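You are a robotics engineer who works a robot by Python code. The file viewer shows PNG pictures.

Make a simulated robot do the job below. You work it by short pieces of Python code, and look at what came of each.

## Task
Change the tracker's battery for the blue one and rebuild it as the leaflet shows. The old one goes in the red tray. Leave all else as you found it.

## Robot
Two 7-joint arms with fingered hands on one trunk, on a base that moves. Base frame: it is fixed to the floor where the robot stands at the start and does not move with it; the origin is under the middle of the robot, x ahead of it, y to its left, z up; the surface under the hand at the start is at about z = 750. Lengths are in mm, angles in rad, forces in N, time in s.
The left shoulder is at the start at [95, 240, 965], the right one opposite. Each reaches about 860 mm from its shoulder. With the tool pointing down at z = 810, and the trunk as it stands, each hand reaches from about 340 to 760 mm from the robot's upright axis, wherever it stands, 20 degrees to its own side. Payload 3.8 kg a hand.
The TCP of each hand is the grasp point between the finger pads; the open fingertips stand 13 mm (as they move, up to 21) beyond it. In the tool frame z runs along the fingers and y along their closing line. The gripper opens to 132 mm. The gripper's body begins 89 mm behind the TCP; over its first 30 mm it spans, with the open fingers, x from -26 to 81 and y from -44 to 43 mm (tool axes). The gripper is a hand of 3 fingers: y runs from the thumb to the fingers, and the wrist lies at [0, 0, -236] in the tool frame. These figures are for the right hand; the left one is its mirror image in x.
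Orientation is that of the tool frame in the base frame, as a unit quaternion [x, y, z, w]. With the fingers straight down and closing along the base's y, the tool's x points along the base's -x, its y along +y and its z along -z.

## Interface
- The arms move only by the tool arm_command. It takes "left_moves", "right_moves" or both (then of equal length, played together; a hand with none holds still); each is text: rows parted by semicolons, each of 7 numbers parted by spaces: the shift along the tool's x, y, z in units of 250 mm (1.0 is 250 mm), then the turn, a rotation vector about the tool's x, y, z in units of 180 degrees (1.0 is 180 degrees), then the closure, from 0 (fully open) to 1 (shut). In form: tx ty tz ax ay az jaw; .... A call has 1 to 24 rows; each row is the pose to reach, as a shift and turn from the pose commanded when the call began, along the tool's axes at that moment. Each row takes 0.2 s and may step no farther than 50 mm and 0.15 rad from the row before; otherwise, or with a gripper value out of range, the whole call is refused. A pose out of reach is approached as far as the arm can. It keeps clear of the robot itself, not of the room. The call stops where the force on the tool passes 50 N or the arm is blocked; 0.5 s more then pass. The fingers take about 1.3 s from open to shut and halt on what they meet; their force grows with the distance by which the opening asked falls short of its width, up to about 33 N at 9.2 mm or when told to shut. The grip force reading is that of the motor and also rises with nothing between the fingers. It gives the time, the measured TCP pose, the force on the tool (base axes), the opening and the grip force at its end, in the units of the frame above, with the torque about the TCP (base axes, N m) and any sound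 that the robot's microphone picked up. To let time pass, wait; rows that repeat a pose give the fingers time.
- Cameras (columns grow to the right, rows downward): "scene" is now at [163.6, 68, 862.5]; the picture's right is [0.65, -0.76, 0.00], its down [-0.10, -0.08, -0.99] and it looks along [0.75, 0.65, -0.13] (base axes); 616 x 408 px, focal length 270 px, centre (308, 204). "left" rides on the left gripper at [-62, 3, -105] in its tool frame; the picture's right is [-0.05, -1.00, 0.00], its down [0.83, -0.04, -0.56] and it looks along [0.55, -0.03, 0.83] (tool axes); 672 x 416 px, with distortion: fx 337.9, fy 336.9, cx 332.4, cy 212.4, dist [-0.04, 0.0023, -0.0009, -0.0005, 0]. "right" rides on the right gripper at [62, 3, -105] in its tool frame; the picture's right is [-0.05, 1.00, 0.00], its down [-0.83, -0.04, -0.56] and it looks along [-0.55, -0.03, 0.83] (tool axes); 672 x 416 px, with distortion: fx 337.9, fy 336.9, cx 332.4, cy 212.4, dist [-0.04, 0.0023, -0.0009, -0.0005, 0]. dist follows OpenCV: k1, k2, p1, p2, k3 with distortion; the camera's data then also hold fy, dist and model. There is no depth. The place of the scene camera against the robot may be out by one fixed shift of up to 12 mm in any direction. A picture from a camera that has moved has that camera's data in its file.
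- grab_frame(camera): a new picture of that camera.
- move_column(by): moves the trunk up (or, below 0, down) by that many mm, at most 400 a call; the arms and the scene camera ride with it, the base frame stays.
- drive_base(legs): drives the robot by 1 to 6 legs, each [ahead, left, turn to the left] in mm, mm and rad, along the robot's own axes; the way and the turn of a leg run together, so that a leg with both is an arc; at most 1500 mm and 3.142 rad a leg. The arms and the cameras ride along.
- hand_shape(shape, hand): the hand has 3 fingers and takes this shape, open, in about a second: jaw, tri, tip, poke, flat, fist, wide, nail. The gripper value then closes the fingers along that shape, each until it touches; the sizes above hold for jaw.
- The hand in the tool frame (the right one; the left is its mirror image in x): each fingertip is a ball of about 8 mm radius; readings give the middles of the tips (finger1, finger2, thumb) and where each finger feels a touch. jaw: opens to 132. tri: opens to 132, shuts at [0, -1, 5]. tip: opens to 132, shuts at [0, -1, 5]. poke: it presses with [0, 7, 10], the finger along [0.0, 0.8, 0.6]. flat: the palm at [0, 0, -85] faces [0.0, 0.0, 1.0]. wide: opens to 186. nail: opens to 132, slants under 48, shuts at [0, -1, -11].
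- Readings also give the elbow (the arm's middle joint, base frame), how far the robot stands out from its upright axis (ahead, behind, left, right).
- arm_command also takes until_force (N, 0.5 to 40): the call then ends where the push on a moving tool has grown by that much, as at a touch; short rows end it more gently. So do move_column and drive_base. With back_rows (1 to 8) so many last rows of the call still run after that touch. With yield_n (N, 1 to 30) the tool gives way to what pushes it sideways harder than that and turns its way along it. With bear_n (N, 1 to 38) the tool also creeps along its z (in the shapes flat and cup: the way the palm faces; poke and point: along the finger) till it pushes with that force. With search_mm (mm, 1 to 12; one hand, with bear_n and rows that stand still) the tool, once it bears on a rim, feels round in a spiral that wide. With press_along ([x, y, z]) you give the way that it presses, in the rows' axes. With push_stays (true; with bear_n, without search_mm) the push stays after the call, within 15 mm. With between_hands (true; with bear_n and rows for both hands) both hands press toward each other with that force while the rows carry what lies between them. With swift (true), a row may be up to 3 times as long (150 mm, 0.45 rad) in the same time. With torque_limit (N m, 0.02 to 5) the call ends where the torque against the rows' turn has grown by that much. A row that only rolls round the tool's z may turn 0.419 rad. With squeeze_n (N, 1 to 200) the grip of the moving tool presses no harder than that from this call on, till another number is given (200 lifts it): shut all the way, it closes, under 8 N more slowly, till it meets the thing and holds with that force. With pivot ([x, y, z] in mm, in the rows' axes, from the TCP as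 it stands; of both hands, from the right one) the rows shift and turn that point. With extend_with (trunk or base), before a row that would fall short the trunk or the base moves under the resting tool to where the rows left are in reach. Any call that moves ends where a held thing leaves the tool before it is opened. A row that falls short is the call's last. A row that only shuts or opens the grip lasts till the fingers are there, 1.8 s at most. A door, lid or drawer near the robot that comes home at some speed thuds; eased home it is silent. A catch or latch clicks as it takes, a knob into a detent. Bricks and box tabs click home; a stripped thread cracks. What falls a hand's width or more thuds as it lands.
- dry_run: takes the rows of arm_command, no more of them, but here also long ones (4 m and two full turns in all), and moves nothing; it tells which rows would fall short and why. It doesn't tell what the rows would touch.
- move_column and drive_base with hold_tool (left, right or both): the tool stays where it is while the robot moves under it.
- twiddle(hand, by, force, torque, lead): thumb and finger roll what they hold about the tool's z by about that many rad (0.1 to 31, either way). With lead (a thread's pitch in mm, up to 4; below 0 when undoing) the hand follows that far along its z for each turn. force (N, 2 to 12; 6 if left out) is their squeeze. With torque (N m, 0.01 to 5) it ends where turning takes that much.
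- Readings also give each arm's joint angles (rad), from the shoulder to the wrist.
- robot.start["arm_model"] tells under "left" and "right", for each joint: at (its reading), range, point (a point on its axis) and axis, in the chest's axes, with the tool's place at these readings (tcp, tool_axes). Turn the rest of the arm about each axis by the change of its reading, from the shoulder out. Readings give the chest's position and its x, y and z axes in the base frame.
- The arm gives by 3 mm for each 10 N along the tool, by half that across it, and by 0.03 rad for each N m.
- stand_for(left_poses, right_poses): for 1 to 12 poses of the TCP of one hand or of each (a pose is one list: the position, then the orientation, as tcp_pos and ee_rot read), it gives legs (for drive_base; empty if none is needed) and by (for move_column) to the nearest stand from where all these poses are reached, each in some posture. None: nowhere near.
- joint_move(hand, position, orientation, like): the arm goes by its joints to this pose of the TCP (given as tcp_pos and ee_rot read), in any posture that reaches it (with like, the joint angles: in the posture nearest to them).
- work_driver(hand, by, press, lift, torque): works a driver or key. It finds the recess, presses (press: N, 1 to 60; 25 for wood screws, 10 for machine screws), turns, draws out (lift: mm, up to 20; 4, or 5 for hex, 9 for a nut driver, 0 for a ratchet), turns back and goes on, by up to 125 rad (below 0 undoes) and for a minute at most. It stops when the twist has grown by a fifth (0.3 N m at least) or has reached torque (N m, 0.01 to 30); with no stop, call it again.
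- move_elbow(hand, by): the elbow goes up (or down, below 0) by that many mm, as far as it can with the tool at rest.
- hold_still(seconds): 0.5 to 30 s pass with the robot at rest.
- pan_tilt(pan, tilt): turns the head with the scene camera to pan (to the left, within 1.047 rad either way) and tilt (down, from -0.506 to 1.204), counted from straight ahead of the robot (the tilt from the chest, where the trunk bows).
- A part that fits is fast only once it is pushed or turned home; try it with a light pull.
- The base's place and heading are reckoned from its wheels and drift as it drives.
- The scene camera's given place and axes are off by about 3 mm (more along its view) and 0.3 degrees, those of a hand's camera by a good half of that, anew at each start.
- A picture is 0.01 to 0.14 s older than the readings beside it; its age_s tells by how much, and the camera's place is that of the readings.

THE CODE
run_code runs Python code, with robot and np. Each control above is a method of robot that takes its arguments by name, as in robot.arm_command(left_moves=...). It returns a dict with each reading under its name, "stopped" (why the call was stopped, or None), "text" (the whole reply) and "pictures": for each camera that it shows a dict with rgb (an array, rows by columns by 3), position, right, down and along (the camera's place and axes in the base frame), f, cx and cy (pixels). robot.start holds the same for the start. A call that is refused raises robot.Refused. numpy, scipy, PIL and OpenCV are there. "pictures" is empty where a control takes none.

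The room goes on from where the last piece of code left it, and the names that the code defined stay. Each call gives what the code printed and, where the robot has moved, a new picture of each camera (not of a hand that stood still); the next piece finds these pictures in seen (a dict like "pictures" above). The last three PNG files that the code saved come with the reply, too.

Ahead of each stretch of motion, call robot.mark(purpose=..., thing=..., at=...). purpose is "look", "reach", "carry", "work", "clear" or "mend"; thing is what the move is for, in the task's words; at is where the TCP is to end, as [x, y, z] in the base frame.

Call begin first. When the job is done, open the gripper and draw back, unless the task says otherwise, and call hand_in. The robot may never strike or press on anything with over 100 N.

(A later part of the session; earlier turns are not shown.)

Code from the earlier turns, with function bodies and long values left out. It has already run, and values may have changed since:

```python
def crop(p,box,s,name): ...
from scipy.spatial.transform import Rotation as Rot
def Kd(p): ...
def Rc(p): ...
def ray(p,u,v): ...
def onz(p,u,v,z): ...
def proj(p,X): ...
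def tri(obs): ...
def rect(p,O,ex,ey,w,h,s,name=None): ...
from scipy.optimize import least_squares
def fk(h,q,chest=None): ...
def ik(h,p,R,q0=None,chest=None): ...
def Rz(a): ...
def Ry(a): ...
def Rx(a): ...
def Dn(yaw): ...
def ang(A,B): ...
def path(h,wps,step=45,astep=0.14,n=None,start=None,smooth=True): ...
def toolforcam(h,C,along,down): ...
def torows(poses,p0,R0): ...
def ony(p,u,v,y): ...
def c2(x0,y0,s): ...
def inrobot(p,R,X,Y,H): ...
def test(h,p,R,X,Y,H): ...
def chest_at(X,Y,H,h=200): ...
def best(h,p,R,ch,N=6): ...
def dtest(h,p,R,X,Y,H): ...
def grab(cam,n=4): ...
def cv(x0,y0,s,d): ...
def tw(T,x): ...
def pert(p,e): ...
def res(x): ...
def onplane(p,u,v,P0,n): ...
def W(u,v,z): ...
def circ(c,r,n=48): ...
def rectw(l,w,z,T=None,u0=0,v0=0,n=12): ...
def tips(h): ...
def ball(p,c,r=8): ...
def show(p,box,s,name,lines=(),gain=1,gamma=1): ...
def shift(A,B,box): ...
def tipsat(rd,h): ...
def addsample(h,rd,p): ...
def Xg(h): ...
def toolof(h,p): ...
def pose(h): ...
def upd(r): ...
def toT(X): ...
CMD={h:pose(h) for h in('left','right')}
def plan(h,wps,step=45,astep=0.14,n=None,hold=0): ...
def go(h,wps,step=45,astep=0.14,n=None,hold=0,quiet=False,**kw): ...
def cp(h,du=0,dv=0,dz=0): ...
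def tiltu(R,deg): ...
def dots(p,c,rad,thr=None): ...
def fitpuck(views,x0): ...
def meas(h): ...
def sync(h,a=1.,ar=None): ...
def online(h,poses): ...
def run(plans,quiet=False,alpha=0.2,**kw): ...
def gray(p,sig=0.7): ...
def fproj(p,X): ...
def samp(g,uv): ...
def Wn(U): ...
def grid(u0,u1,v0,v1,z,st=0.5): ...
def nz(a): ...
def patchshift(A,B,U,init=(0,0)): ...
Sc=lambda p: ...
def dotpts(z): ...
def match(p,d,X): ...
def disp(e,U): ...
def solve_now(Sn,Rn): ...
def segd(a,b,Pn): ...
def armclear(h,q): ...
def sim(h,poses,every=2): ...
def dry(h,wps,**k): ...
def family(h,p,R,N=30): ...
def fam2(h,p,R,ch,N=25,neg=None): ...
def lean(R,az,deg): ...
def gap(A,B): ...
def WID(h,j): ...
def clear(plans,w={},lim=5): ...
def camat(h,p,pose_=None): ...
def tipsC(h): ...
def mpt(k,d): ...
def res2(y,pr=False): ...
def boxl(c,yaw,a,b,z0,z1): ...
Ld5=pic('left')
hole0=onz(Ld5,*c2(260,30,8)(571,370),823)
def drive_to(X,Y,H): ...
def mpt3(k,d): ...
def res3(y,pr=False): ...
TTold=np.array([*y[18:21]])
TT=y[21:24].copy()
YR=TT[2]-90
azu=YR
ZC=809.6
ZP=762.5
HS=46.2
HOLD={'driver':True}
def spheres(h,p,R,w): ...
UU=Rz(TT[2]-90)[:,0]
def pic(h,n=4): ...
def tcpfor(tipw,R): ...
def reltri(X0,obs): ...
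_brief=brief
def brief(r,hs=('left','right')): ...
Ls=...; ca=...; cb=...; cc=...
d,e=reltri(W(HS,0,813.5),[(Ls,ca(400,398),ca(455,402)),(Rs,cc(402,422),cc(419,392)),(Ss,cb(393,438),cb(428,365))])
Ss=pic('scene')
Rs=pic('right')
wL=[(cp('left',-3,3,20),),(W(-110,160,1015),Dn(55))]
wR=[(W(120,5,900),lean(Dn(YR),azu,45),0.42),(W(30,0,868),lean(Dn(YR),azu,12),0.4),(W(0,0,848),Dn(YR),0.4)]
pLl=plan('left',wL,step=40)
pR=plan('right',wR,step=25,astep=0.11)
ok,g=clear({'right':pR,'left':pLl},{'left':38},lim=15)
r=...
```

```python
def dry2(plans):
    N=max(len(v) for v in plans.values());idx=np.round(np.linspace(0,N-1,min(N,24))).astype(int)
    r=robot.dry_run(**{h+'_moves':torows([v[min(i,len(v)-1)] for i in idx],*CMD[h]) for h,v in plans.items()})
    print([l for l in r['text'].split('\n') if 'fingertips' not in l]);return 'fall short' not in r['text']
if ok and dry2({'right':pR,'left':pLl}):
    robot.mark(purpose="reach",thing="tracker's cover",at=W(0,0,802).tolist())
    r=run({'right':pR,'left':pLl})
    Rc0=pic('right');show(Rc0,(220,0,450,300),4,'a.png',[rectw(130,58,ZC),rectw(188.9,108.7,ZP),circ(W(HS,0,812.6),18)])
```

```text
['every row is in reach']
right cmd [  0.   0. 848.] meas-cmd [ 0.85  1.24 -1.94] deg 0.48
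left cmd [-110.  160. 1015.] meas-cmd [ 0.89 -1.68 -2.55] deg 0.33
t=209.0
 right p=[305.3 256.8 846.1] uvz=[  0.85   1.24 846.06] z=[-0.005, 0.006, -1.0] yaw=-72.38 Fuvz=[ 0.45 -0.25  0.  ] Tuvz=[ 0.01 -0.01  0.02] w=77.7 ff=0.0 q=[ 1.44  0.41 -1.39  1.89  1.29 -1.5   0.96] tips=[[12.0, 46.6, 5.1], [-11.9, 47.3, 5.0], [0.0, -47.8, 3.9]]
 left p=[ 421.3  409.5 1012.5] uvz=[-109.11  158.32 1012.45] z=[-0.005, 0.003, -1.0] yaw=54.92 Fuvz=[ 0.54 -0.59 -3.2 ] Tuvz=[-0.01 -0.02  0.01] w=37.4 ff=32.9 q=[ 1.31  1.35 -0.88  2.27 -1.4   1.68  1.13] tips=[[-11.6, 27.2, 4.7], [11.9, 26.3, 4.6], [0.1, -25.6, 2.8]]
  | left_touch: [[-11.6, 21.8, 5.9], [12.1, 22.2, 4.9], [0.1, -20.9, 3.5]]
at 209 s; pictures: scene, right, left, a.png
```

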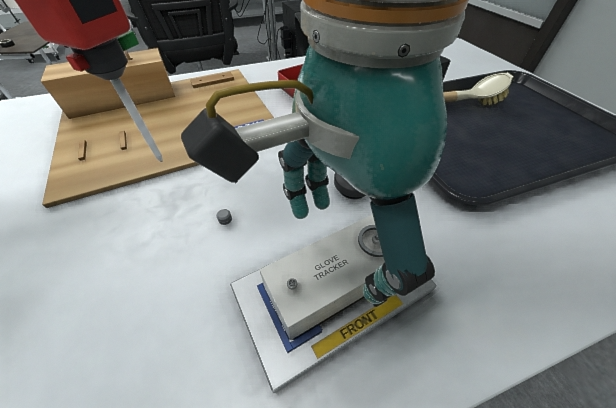

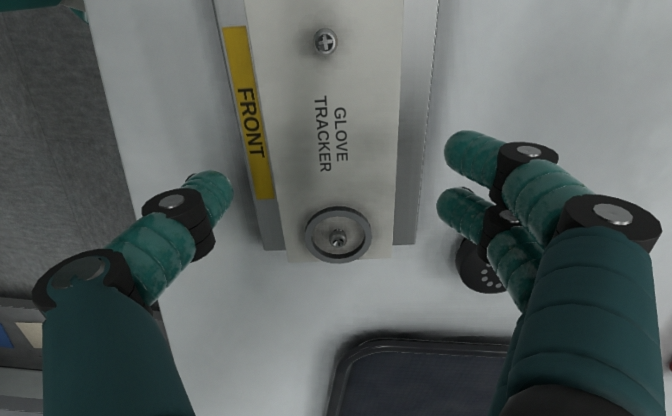

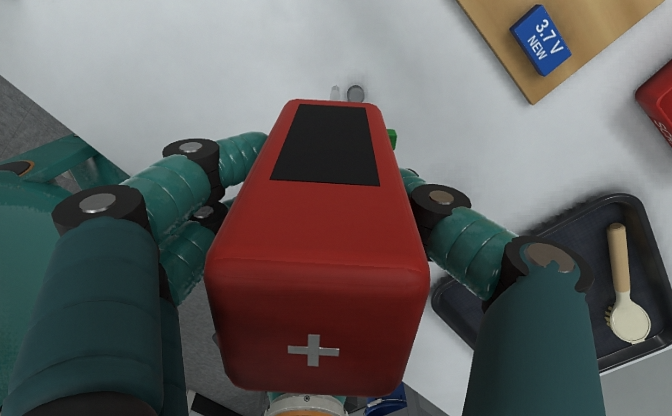

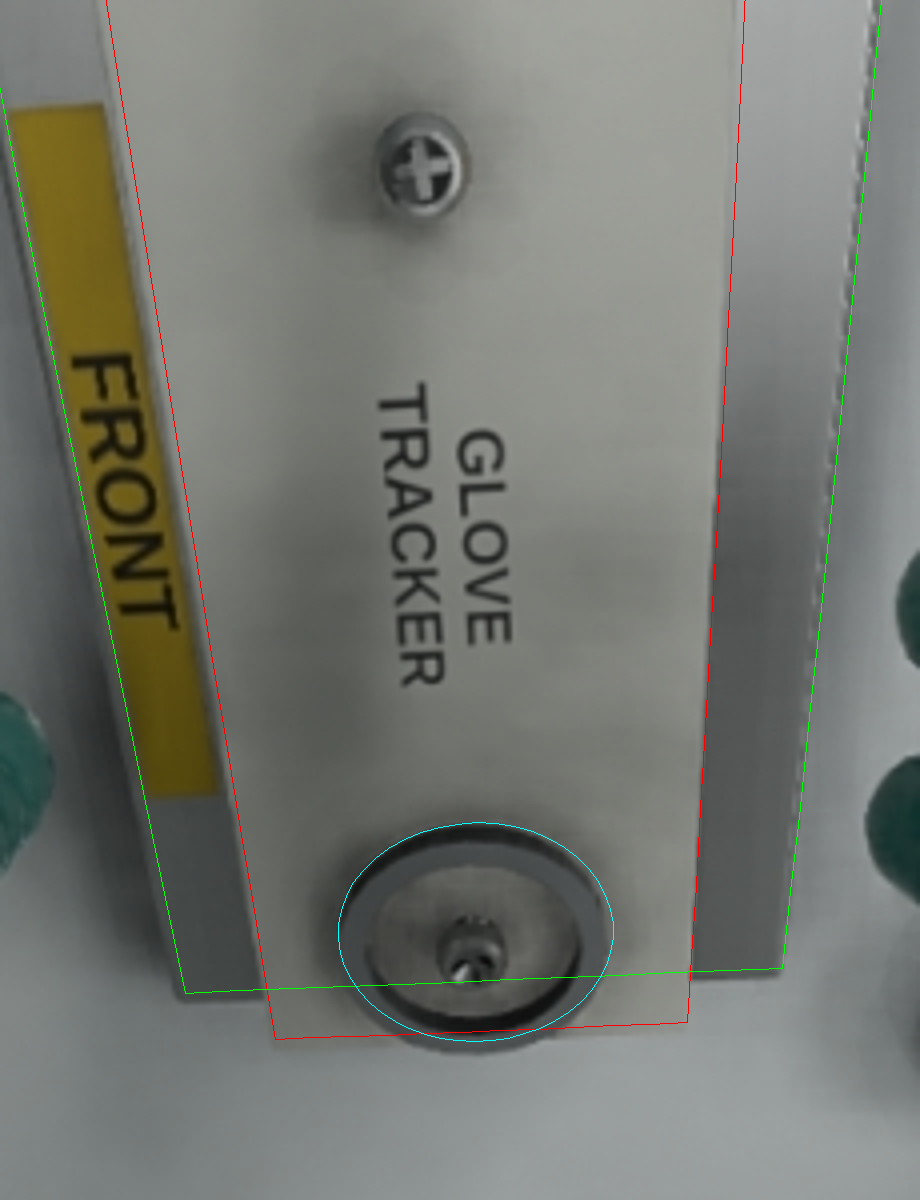

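```python
r=go('right',[(W(0,-0.3,803),Dn(YR),0.47)],step=20,quiet=True)
Rc1=pic('right');Sc1=pic('scene')
r=go('right',[(None,None,0.7)],hold=2,squeeze_n=12)
COV_ON=CMD['right'];Rc2=pic('right');Sc2=pic('scene')
robot.mark(purpose="work",thing="tracker's cover",at=cp('right',dz=7).tolist())
r=go('right',[(cp('right',dz=7),)],step=2.5,hold=2,until_force=5)
Rc3=pic('right');Sc3=pic('scene')
A=np.hstack([Sc2['rgb'][255:365,240:340],Sc3['rgb'][255:365,240:340]]);show({'rgb':A},(0,0,200,110),7,'a.png',gamma=0.6)
```

```text
right cmd [  0.27  -0.08 803.04] meas-cmd [ 1.01  0.7  -0.05] deg 0.34
t=211.2
 right p=[304.8 256.2 803. ] uvz=[  1.28   0.62 802.99] z=[-0.003, 0.006, -1.0] yaw=-72.38 Fuvz=[0.24 0.13 0.05] Tuvz=[0.   0.   0.01] w=52.9 ff=12.0 q=[ 1.38  0.38 -1.45  1.84  1.21 -1.45  0.94] tips=[[12.5, 35.0, 5.0], [-11.7, 34.8, 5.1], [-0.8, -34.9, 3.8]]
  | left_touch: [[-11.9, 21.9, 5.1], [12.3, 21.8, 5.2], [0.3, -19.8, 2.9]]
  | right_touch: [[12.5, 28.8, 5.0], [-12.6, 28.6, 5.0], [0.1, -28.3, 3.5]]
right cmd [  0.47   0.06 810.03] meas-cmd [ 0.43 -0.57  0.11] deg 0.23
t=212.4
 right p=[303.6 256.3 810.1] uvz=[  0.9   -0.51 810.14] z=[-0.002, 0.006, -1.0] yaw=-72.38 Fuvz=[ 0.35  0.05 -0.88] Tuvz=[-0.01  0.01  0.  ] w=52.9 ff=12.4 q=[ 1.38  0.38 -1.44  1.85  1.22 -1.46  0.94] tips=[[12.5, 35.0, 5.0], [-11.7, 34.8, 5.1], [-0.8, -34.9, 3.8]]
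  | left_touch: [[-12.2, 21.9, 4.7], [12.0, 21.6, 4.6], [0.1, -20.1, 4.0]]
  | right_touch: [[12.7, 29.4, 5.1], [-12.1, 29.1, 5.0], [0.2, -29.0, 4.1]]
at 212 s; pictures: scene, right, a.png
```

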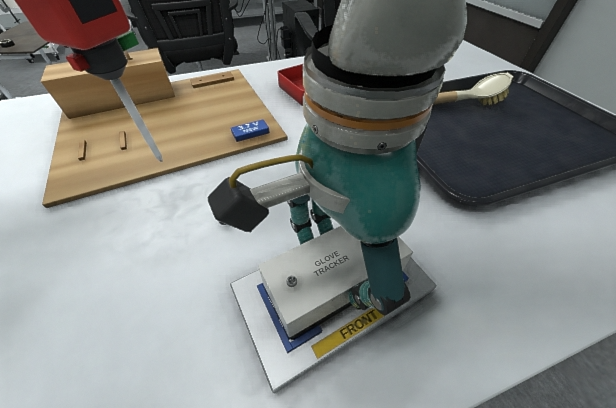

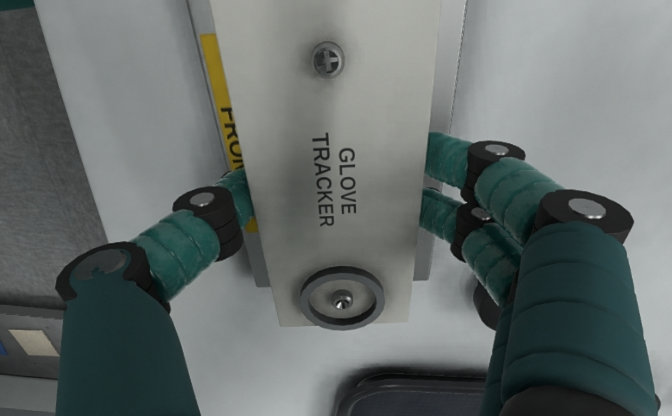

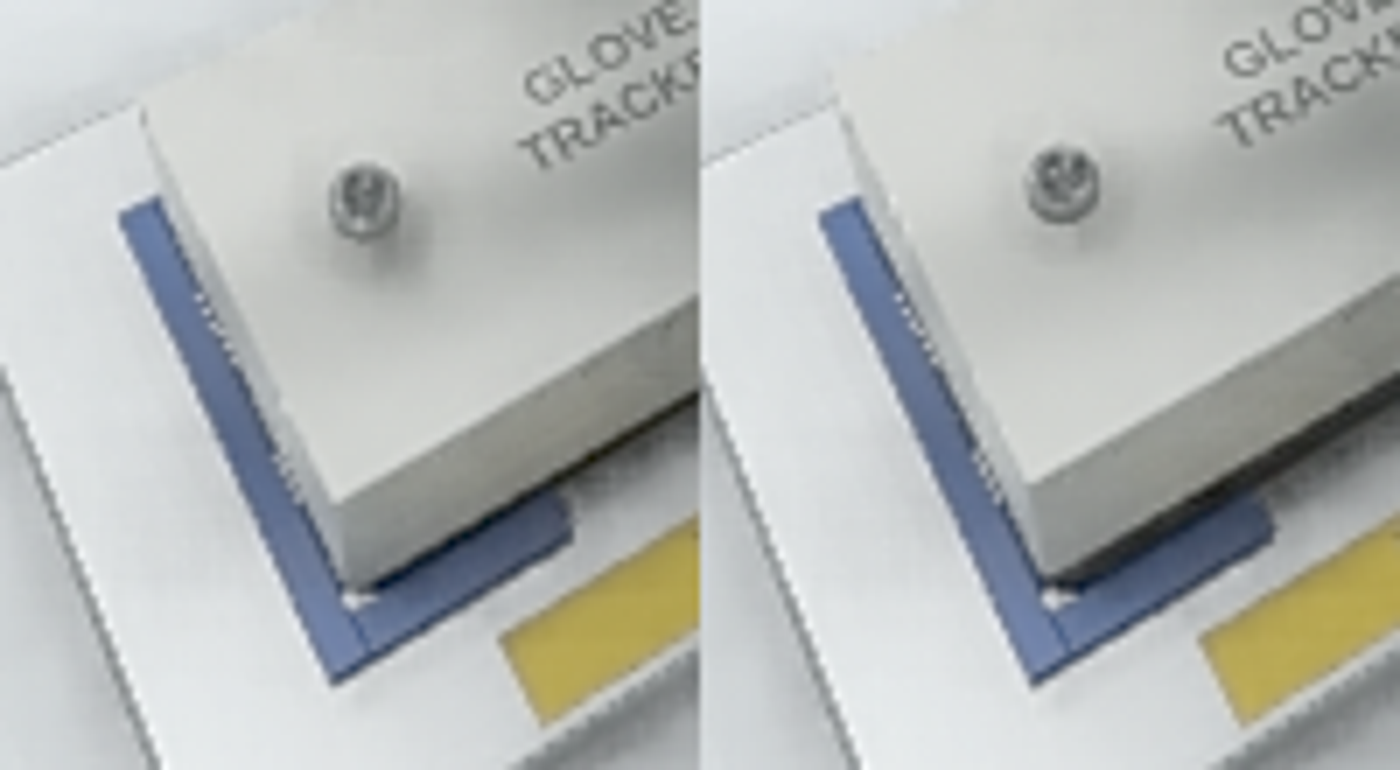

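```python
for uv in [(90,20),(160,340),(178,410),(345,350),(322,410),(450,340)]: print(uv,toT(onz(Rc0,*uv,750 if uv[0]<200 else 772)))
robot.mark(purpose="carry",thing="tracker's cover",at=W(170,-80,779).tolist())
r=go('right',[(COV_ON[0]+[0,0,44],)],step=10,until_force=4)
Rc4=pic('right');Sc4=pic('scene');COV_UP=CMD['right']
```

```text
(90, 20) [ -56.89 -127.75  750.  ]
(160, 340) [ 217.42 -183.03  750.  ]
(178, 410) [ 358.73 -210.67  750.  ]
(345, 350) [208.8   -0.36 772.  ]
(322, 410) [318.19 -28.72 772.  ]
(450, 340) [200.05  92.26 772.  ]
right cmd [  0.47   0.06 847.03] meas-cmd [ 0.7  -0.61  0.74] deg 0.22
t=214.2
 right p=[303.7 256.  847.8] uvz=[  1.17  -0.55 847.77] z=[-0.003, 0.006, -1.0] yaw=-72.42 Fuvz=[ 0.44  0.07 -1.5 ] Tuvz=[-0.05 -0.    0.02] w=52.9 ff=12.0 q=[ 1.44  0.41 -1.38  1.9   1.29 -1.51  0.96] tips=[[12.5, 35.0, 5.0], [-11.7, 34.8, 5.1], [-0.8, -34.9, 3.8]]
  | left_touch: [[-12.4, 21.5, 4.8], [12.1, 21.6, 5.1], [0.0, -19.8, 3.6]]
  | right_touch: [[12.2, 29.2, 5.1], [-12.0, 28.1, 4.6], [0.3, -28.8, 4.0]]
at 214 s; pictures: scene, right
```

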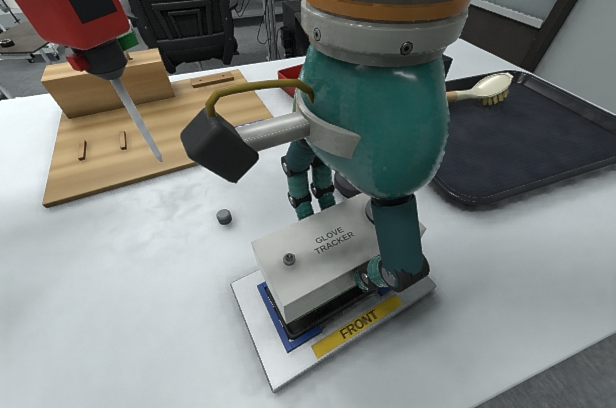

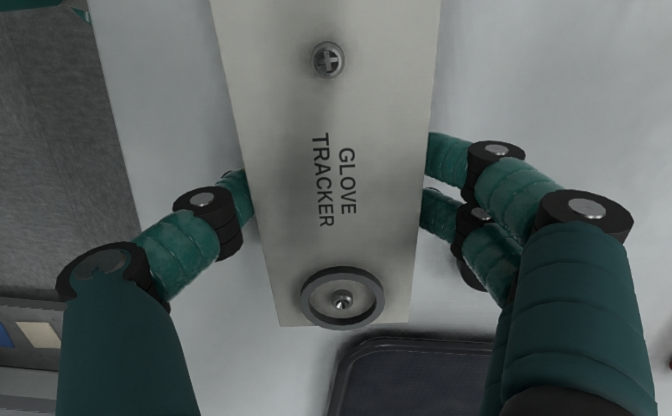

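```python
Lq=pic('left');p0,R0=CMD['left']
show(Lq,(315,70,355,110),16,'a.png');show(Lq,(280,320,350,380),12,'b.png')
def old2new(X): return tw(TT,Rz(90-TTold[2])@(np.array(X,float)-[TTold[0],TTold[1],0]))
HOLE=old2new(hole0);print(HOLE)
def tool_pt(p,u,v,zt):
    t,R=p['tool'];return R.T@(onplane(p,u,v,t+R@[0,0,zt],R[:,2])-t)
print(tool_pt(Lq,313.7,350.3,-64),tool_pt(Lq,335.3,84.5,157.5),tool_pt(Ld5,321.3,353.3,-64),tool_pt(Ld5,333.3,82.5,157.5))
wR=[(W(90,-45,850),),(W(160,-85,820),),(W(170,-90,787),)]
wL=[([690,570,1020],Dn(98)),(HOLE*[1,1,0]+[0,0,1005],Dn(104.6))]
pLl=plan('left',wL,step=38);pR=plan('right',wR,n=len(pLl))
if dry2({'right':pR,'left':pLl}):
    r=run({'right':pR,'left':pLl})
    r=go('right',[(W(170,-90,774),)],step=3,until_force=3)
    Lh=pic('left');show(Lh,(305,50,365,110),14,'c.png',[circ(HOLE,4)])
```

```text
[759.55 611.42 823.  ]
[  0.05   3.25 -64.  ] [ -1.17  -2.99 157.5 ] [ -1.77   2.05 -64.  ] [ -2.25  -1.3  157.5 ]
['every row is in reach']
right cmd [170. -90. 787.] meas-cmd [0.89 1.6  0.77] deg 0.29
left cmd [-198.07  542.08 1005.  ] meas-cmd [-1.39 -0.09 -1.58] deg 0.35
t=217.0
 right p=[271.9  67.5 787.8] uvz=[170.89 -88.4  787.77] z=[-0.001, -0.002, -1.0] yaw=-72.29 Fuvz=[ 0.51 -0.06 -0.9 ] Tuvz=[ 0.03  0.01 -0.01] w=52.9 ff=11.9 q=[ 1.24  0.88 -1.42  1.96  1.23 -1.32  0.56] tips=[[12.5, 35.0, 5.0], [-11.7, 34.8, 5.1], [-0.8, -34.9, 3.8]]
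 left p=[ 759.   612.7 1003.4] uvz=[-199.46  541.99 1003.42] z=[-0.001, -0.004, -1.0] yaw=104.35 Fuvz=[-0.19  0.06 -3.3 ] Tuvz=[ 0.   -0.02  0.01] w=37.1 ff=33.1 q=[ 1.43  1.16 -1.01  0.55 -1.67  1.69  0.45] tips=[[-12.0, 26.3, 4.6], [11.9, 26.3, 4.6], [0.1, -25.6, 2.8]]
  | left_touch: [[-12.7, 22.9, 5.3], [12.4, 21.7, 4.7], [0.2, -20.2, 2.6]]
  | right_touch: [[11.5, 28.5, 4.7], [-11.9, 29.1, 5.0], [0.4, -28.5, 3.6]]
right cmd [170.05 -89.92 777.39] meas-cmd [-0.22 -0.26  0.01] deg 0.29
t=218.7
 right p=[269.8  68.  777.4] uvz=[169.83 -90.18 777.4 ] z=[-0.0, -0.003, -1.0] yaw=-72.31 Fuvz=[0.47 0.16 0.2 ] Tuvz=[ 0.    0.01 -0.03] w=52.9 ff=11.8 q=[ 1.22  0.87 -1.43  1.95  1.2  -1.31  0.56] tips=[[12.5, 35.0, 5.0], [-11.7, 34.8, 5.1], [-0.8, -34.9, 3.8]]
  | left_touch: [[-11.9, 21.6, 5.5], [11.7, 21.7, 4.8], [0.6, -20.1, 2.9]]
  | right_touch: [[12.0, 29.0, 5.0], [-12.6, 29.5, 5.3], [-0.4, -29.7, 3.7]]
  | stopped in row 5 (right hand): the force on the tool changed by as much as was asked; the commanded pose now lies on the row's line, as far along as the tool got
  STOPPED: stopped in row 5 (right hand): the force on the tool changed by as much as was asked; the commanded pose now lies on the row's line, as far along as the tool got
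at 219 s; pictures: scene, right, left, a.png, b.png, c.png
```

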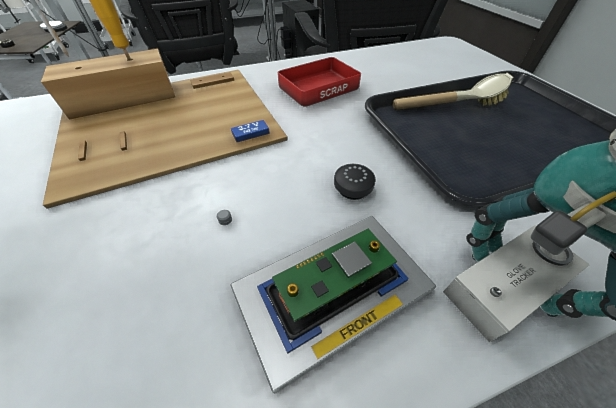

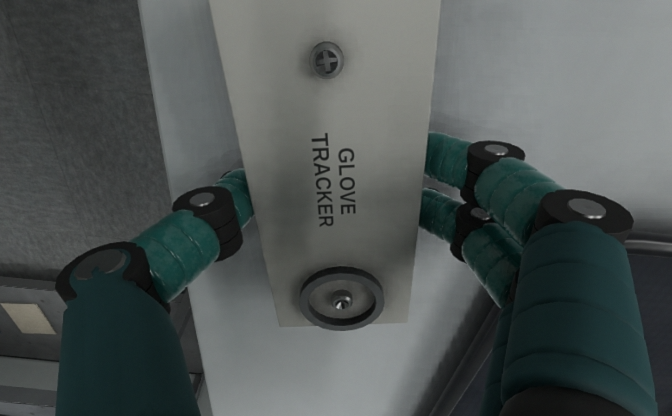

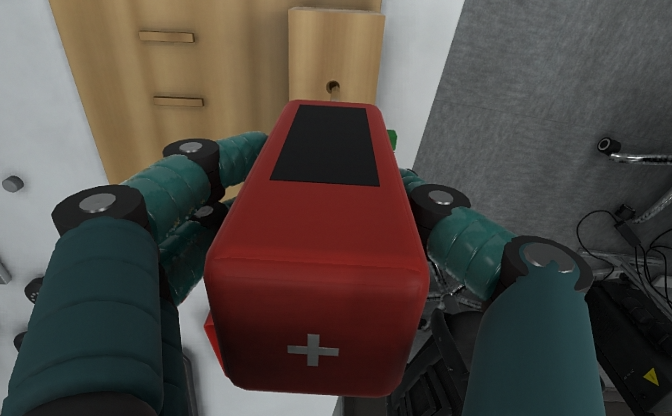

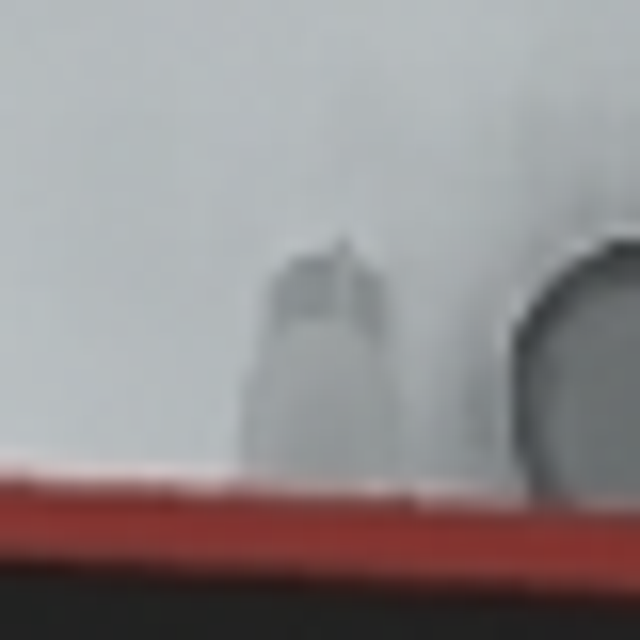

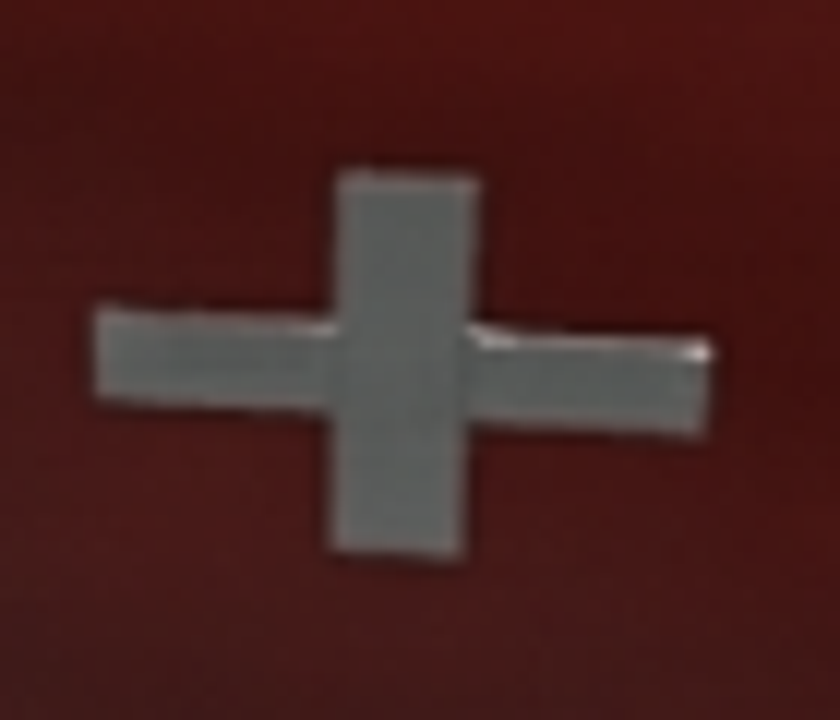

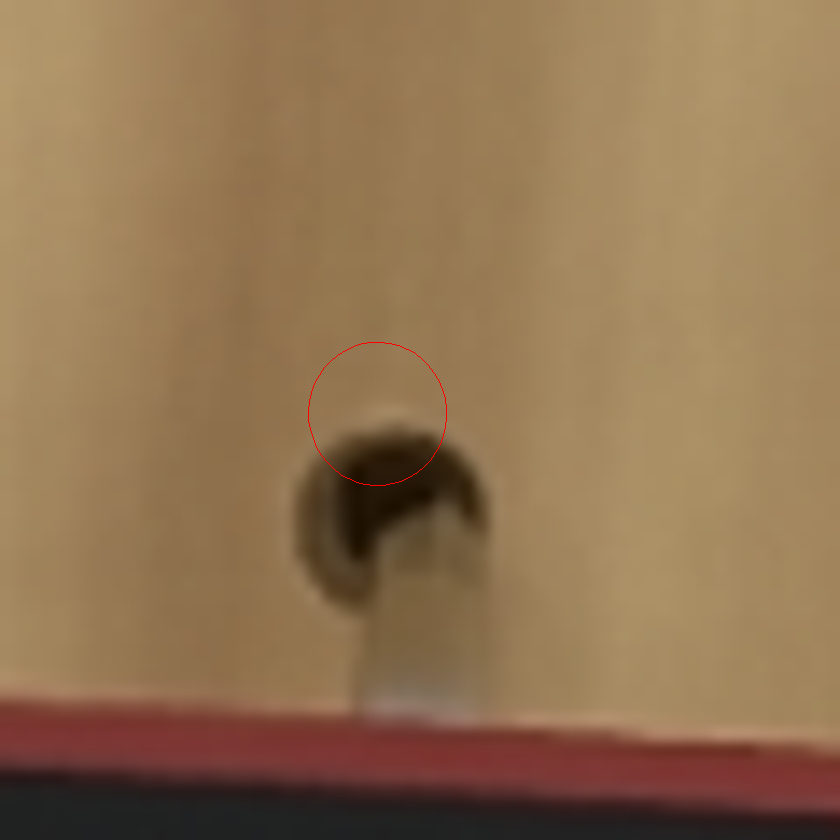

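```python
def brief(r,hs=('left','right')):
    _brief(dict(r,text='\n'.join(l for l in r['text'].split('\n') if not l.startswith('stopped'))),hs)
    if r.get('stopped'): print('  STOPPED:',r['stopped'][:110])
COV_PARK=CMD['right'];Rcp0=pic('right');Sin=pic('scene',8)
HOLE=onz(Lh,*c2(305,50,14)(392,522),823);print(HOLE)
def upright(R,top,tip):
    d=R@(np.array(tip)-top);d/=np.linalg.norm(d);ax=np.cross(d,[0,0,-1.]);return Rot.from_rotvec(ax).as_matrix()@R
TIP=np.array([-1.2,-3.0,157.5]);RH=upright(Dn(104.6),np.array([0.05,3.25,-64]),TIP)
robot.mark(purpose="clear",thing="tracker's cover",at=W(170,-90,830).tolist())
r=go('right',[(None,None,0.55),(None,None,0.44)],n=3,quiet=True);Rcp1=pic('right')
robot.mark(purpose="carry",thing="electric driver",at=tcpfor(HOLE-[0,0,60],RH).tolist())
pR=plan('right',[(W(170,-90,825),),(W(150,-30,865),lean(Dn(YR),azu,40),0.6)],step=25)
pLl=plan('left',[(tcpfor(HOLE+[0,0,5],RH),RH)],n=len(pR))
r=run({'right':pR,'left':pLl})
Lh2=pic('left');show(Lh2,(305,50,365,110),14,'c.png',[circ(HOLE,5)])
```

```text
[762.18 605.88 823.  ]
right cmd [150. -30. 865.] meas-cmd [-0.77 -0.26 -1.71] deg 0.28
left cmd [-191.6   544.31  985.53] meas-cmd [-1.03  1.51 -1.48] deg 0.30
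t=222.9
 right p=[320.6 105.9 863.3] uvz=[149.23 -30.26 863.29] z=[-0.646, -0.002, -0.763] yaw=-72.30 Fuvz=[ 0.61 -0.72  0.5 ] Tuvz=[ 0.01 -0.01  0.02] w=53.5 ff=0.1 q=[ 1.19  0.79 -1.13  1.44  2.   -1.45 -0.04] tips=[[10.5, 34.5, 4.8], [-12.1, 35.4, 4.8], [0.4, -35.2, 3.5]]
 left p=[764.8 607.4 984. ] uvz=[-192.62  545.82  984.04] z=[0.007, -0.026, -1.0] yaw=104.42 Fuvz=[ 0.07 -0.44 -2.7 ] Tuvz=[-0.   -0.01 -0.03] w=37.1 ff=33.4 q=[ 1.45  1.07 -1.03  0.37 -1.68  1.67  0.36] tips=[[-12.0, 26.3, 4.6], [11.9, 26.3, 4.6], [0.1, -25.6, 2.8]]
  | left_touch: [[-13.4, 21.6, 4.6], [11.6, 22.3, 5.1], [0.3, -19.7, 3.1]]
at 223 s; pictures: scene, right, left, c.png
```

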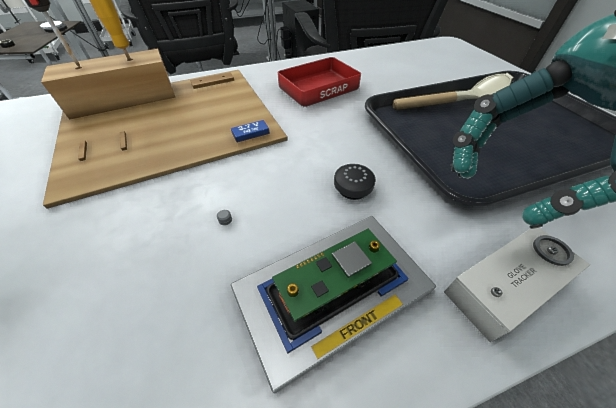

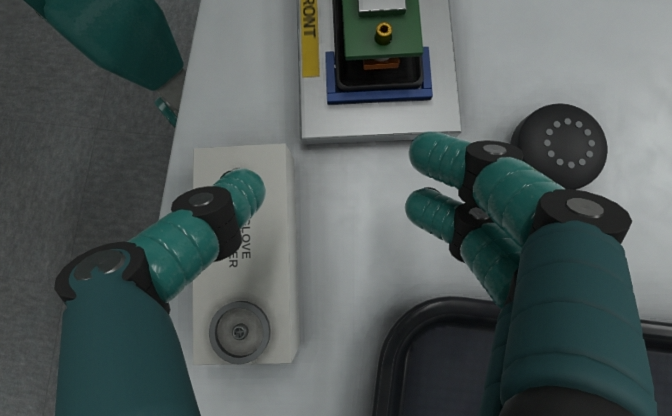

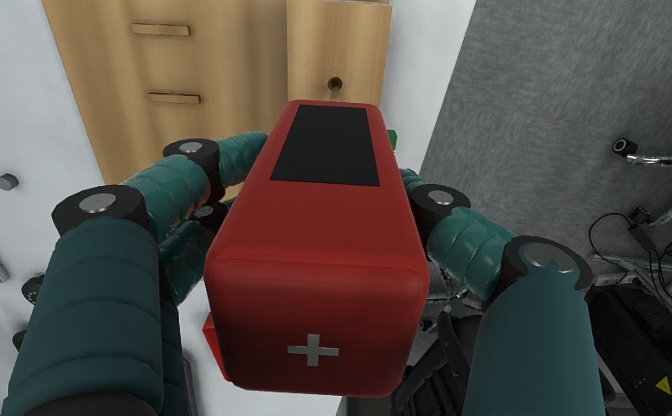

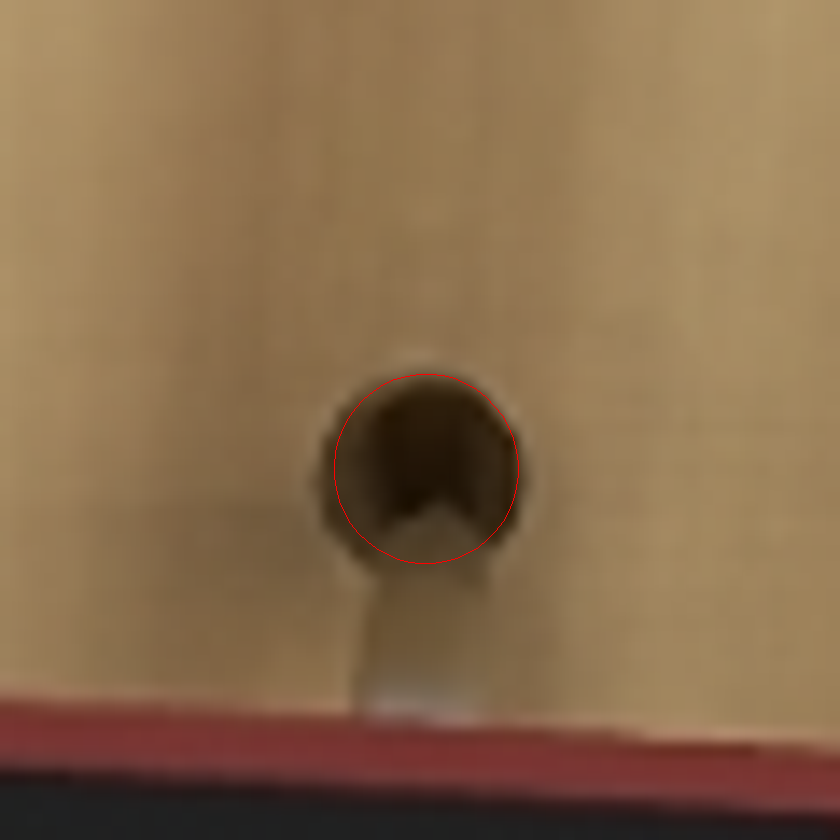

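```python
wL=[(cp('left',0,-0.4,-8),),(cp('left',0,-0.6,-70),)]
if dry('left',wL):
    r=go('left',wL,step=8,until_force=5)
    z=meas('left')[0][2]
    if 916<z<925:
        DRV_HOME=CMD['left'];Ldh=pic('left')
        robot.mark(purpose="clear",thing="electric driver",at=cp('left',dz=85).tolist())
        r=go('left',[(None,None,0.68),(None,None,0.5)],n=4,quiet=True);Ldh2=pic('left');HOLD['driver']=False
        r=go('left',[(cp('left',dz=84),Dn(104.6))],step=30);Ldh3=pic('left')
```

```text
every row is in reach
left cmd [-191.8   544.03  920.29] meas-cmd [-1.06  0.42 -0.  ] deg 0.30
t=226.3
 left p=[763.4 607.2 920.3] uvz=[-192.87  544.45  920.28] z=[0.007, -0.027, -1.0] yaw=104.30 Fuvz=[-0.4  -0.61 -1.7 ] Tuvz=[-0.01  0.01 -0.02] w=37.3 ff=32.5 q=[ 1.34  1.04 -1.02  0.38 -1.66  1.56  0.37] tips=[[-12.8, 26.7, 5.1], [11.9, 26.3, 4.6], [0.1, -25.6, 2.8]]
  | left_touch: [[-11.7, 21.5, 5.0], [11.4, 22.1, 4.7], [0.1, -20.6, 3.7]]
  STOPPED: stopped in row 9 (left hand): the force on the tool changed by as much as was asked; the commanded pose now li
left cmd [-192.1   543.98 1004.25] meas-cmd [-1.28 -0.88 -1.26] deg 0.43
t=229.6
 left p=[ 761.9  607.3 1003. ] uvz=[-193.38  543.09 1002.99] z=[-0.004, 0.004, -1.0] yaw=104.31 Fuvz=[0.6  0.23 0.3 ] Tuvz=[ 0.02 -0.02 -0.02] w=65.5 ff=0.0 q=[ 1.45  1.15 -1.03  0.53 -1.67  1.68  0.45] tips=[[-11.6, 41.2, 5.5], [12.1, 39.3, 4.8], [0.2, -42.2, 3.6]]
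at 230 s; pictures: scene, left
```

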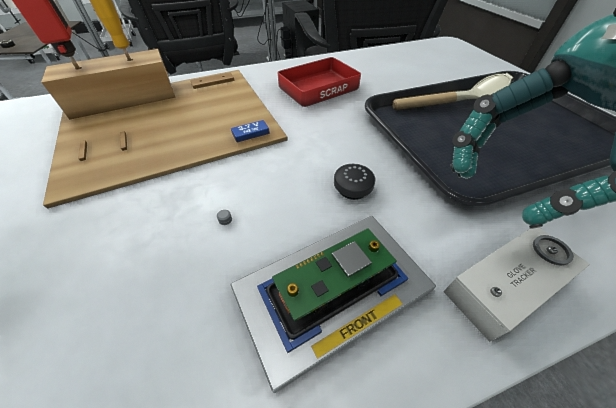

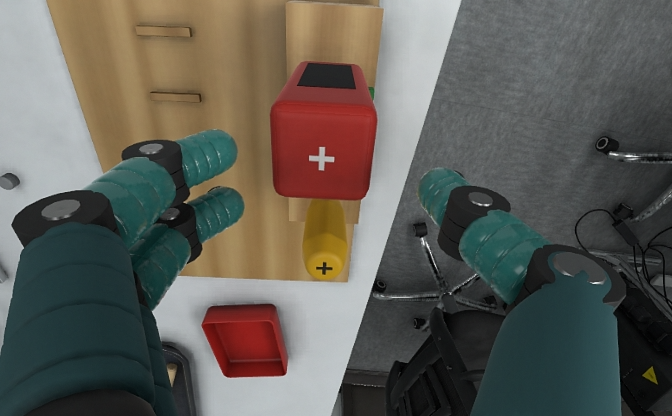

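```python
Rin=pic('right',6);Sin=pic('scene',8);Lin=pic('left',6)
show(Sin,(250,220,420,360),8,'a.png',gamma=0.75);show(Rin,(300,0,460,115),8,'b.png',gamma=0.7);show(Lin,(120,10,220,120),9,'c.png')
```

```text
at 230 s; pictures: a.png, b.png, c.png
```

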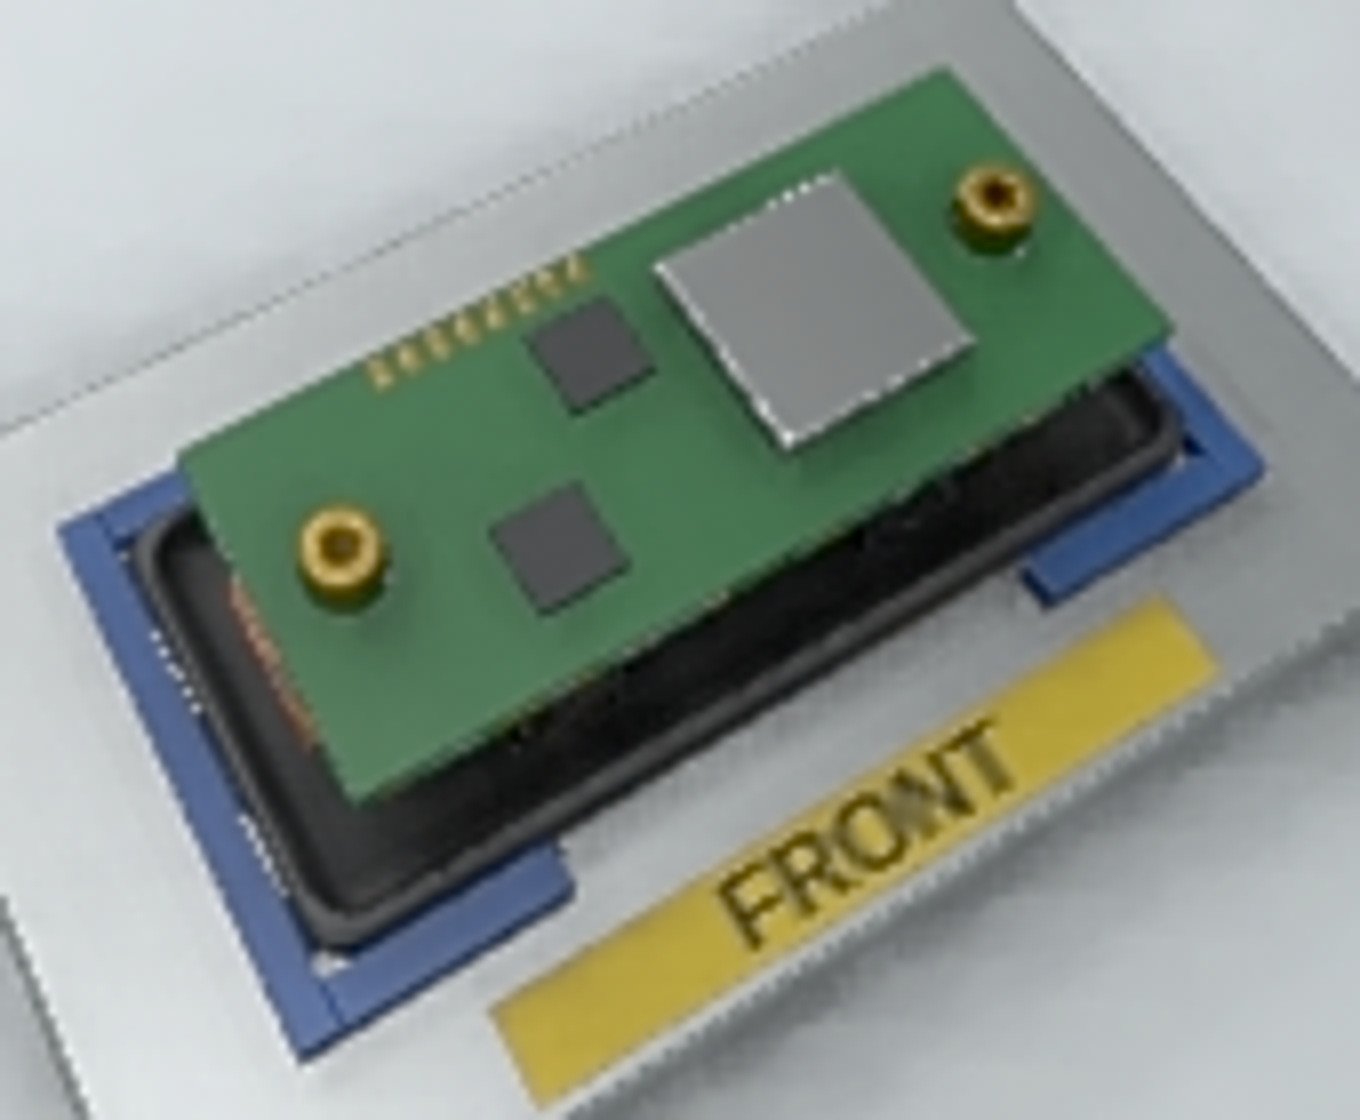

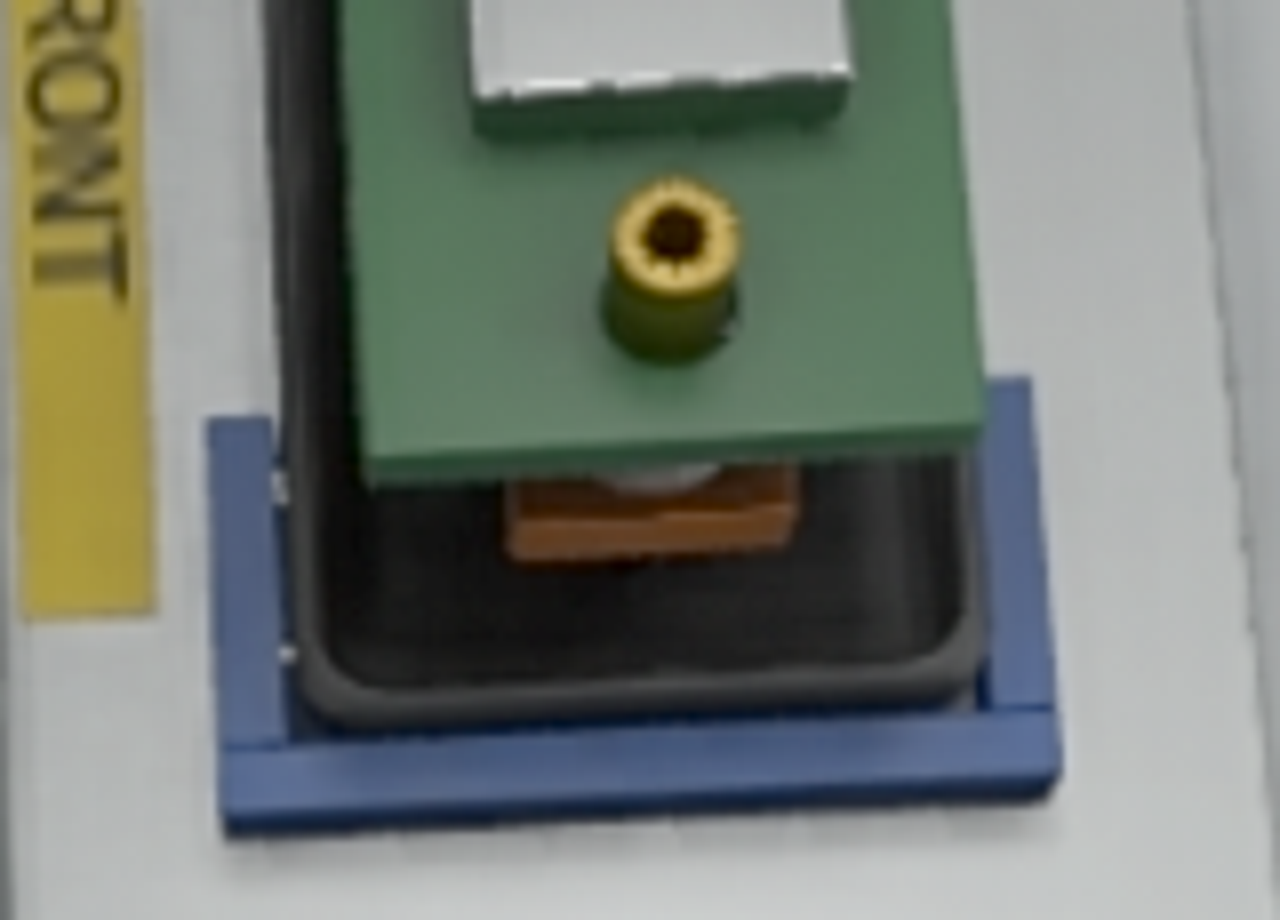

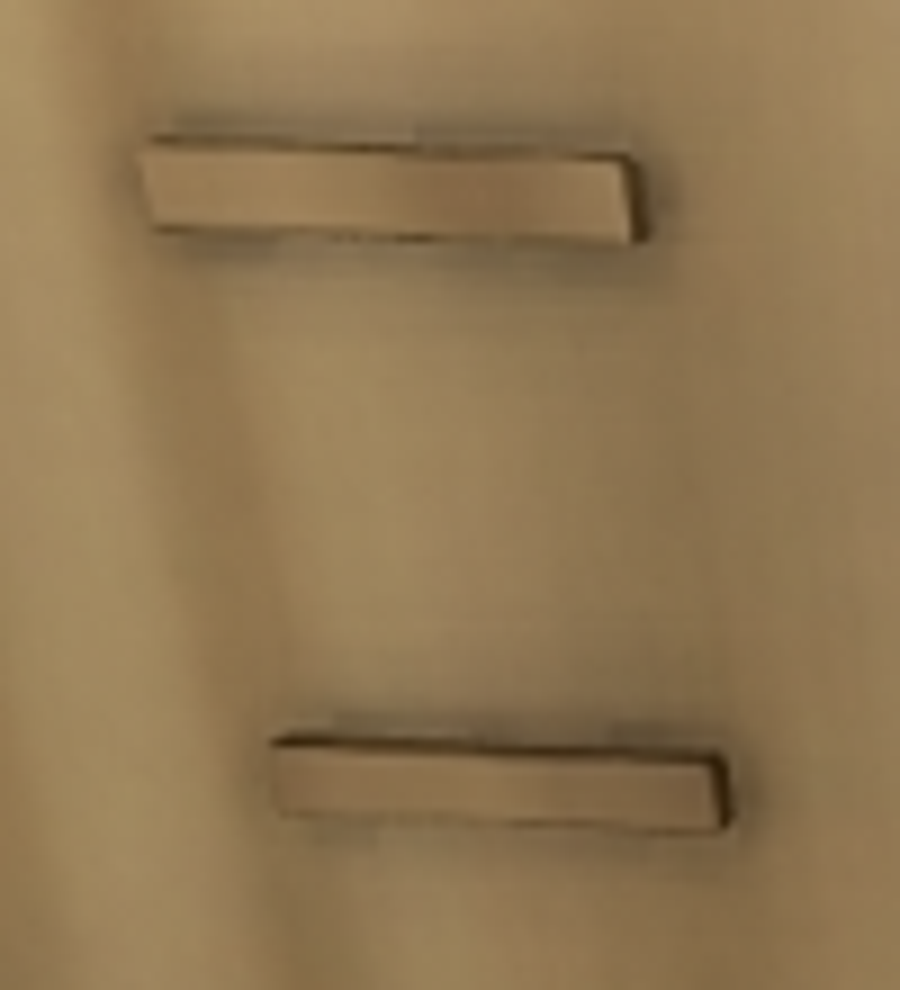

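```python
FIX={'blFL':(-71.3,-35.1,769.1),'blBL':(-71.3,35.1,769.1),'blFR':(71.3,-35.1,769.1),'blBR':(71.3,35.1,769.1),
'lbFL':(-50.1,-52.3,762.8),'lbBL':(-50.1,-40.8,762.8),'lbFR':(50.1,-52.3,762.8),'lbBR':(50.1,-40.8,762.8),
'plFL':(-94.45,-54.35,762.8),'plBL':(-94.45,54.35,762.8),'plFR':(94.45,-54.35,762.8),'plBR':(94.45,54.35,762.8)}
def reg(p,obs,sp=1.2,sr=2.5,quiet=False):
    def f(e): 
        q=pert(p,e);return np.r_[np.ravel([(proj(q,W(*(FIX[k] if isinstance(k,str) else k)))[0]-uv)/0.35 for k,uv in obs.items()]),e/[sp,sp,sp,sr,sr,sr]]
    s=least_squares(f,np.zeros(6));q=pert(p,s.x)
    if not quiet: print('reg',s.x,'cam shift uvz',toT(q['position'])-toT(p['position']),'max px %.2f'%(np.abs(s.fun[:-6]).max()*.35))
    return q
a=c2(250,220,8);b=c2(300,0,8)
Sr=reg(Sin,dict(blFL=a(302,1055),blBL=a(57,530),blFR=a(1266,463),lbBL=a(490,1015),lbBR=a(1160,596),lbFR=a(1220,667),lbFL=a(541,1110)))
Rr=reg(Rin,dict(blFR=b(223,815),blBR=b(1060,770),lbFR=b(24,620),lbBR=b(157,612),plFR=(301.7,138),plBR=(460,130.7)))
for n,s_,r_ in[('FR',a(1170,322),b(365,458)),('BR',a(945,66),b(985,420)),('post',a(993,197),b(676,235))]:
    X,e=tri([(Sr,*s_),(Rr,*r_)]);print(n,toT(X),e)
zb=toT(tri([(Sr,*a(1170,322)),(Rr,*b(365,458))])[0])[2]
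print([toT(onz(Sr,*a(*uv),zb)) for uv in[(178,460),(358,800)]],toT(onz(Sr,*a(341,545),806)))
for n,uv in dict(bb=(368,487),stFR=(508,520),stBR=(800,505),sbFR=(510,562)).items():
    print(n,[toT(onplane(Rr,*b(*uv),W(u,0,0),UU)) for u in(55,56.5,58)])
c=c2(120,10,9)
for z in(759,762): print([toT(onz(Lin,*c(*uv),z)) for uv in[(138,148),(625,163),(630,243),(272,748),(715,763),(722,830)]])
print(tri([(Lin,*c(385,195)),(Sr,82.7,150)]),tri([(Lin,*c(497,790)),(Sr,124,139.7)]))
```

```text
reg [-0.09 -0.12  0.13 -0.06  0.7   1.6 ] cam shift uvz [ 0.01  0.2  -0.02] max px 0.55
reg [-0.73  0.53 -1.7  -0.95 -0.12 -0.76] cam shift uvz [ 0.69 -0.7   1.66] max px 0.74
FR [ 57.43 -22.41 798.08] [array([0.3, 0.3]), array([ 0.6, -0.2])]
BR [ 57.2   23.   798.35] [array([-0.2, -0.2]), array([-0.4,  0.2])]
post [ 45.78   0.17 805.34] [array([-0., -0.]), array([-0.1,  0. ])]
[array([-56.87,  21.88, 798.08]), array([-56.36, -23.1 , 798.08])] [-46.2   -0.29 806.  ]
bb [array([ 55.  , -22.4 , 789.78]), array([ 56.5 , -22.48, 792.33]), array([ 58.  , -22.56, 794.88])]
stFR [array([ 55.  , -11.22, 783.93]), array([ 56.5 , -11.44, 786.56]), array([ 58.  , -11.66, 789.18])]
stBR [array([ 55.  ,  11.99, 784.05]), array([ 56.5 ,  11.46, 786.67]), array([ 58.  ,  10.94, 789.29])]
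sbFR [array([ 55.  , -10.69, 777.47]), array([ 56.5 , -10.92, 780.17]), array([ 58.  , -11.15, 782.88])]
[array([-228.27,  362.35,  759.  ]), array([-225.77,  412.68,  759.  ]), array([-218.3 ,  411.54,  759.  ]), array([-167.39,  358.83,  759.  ]), array([-164.94,  409.16,  759.  ]), array([-157.39,  408.35,  759.  ])]
[array([-228.48,  363.91,  762.  ]), array([-226.01,  413.81,  762.  ]), array([-218.61,  412.68,  762.  ]), array([-168.13,  360.42,  762.  ]), array([-165.7 ,  410.32,  762.  ]), array([-158.22,  409.51,  762.  ])]
(array([606.15, 591.05, 766.29]), [array([-0.9, -1.9]), array([ 1.1, -0.4])]) (array([621.64, 532.72, 766.47]), [array([-0.4, -1. ]), array([ 0.6, -0.3])])
at 230 s; pictures: none, as the robot has not moved
```

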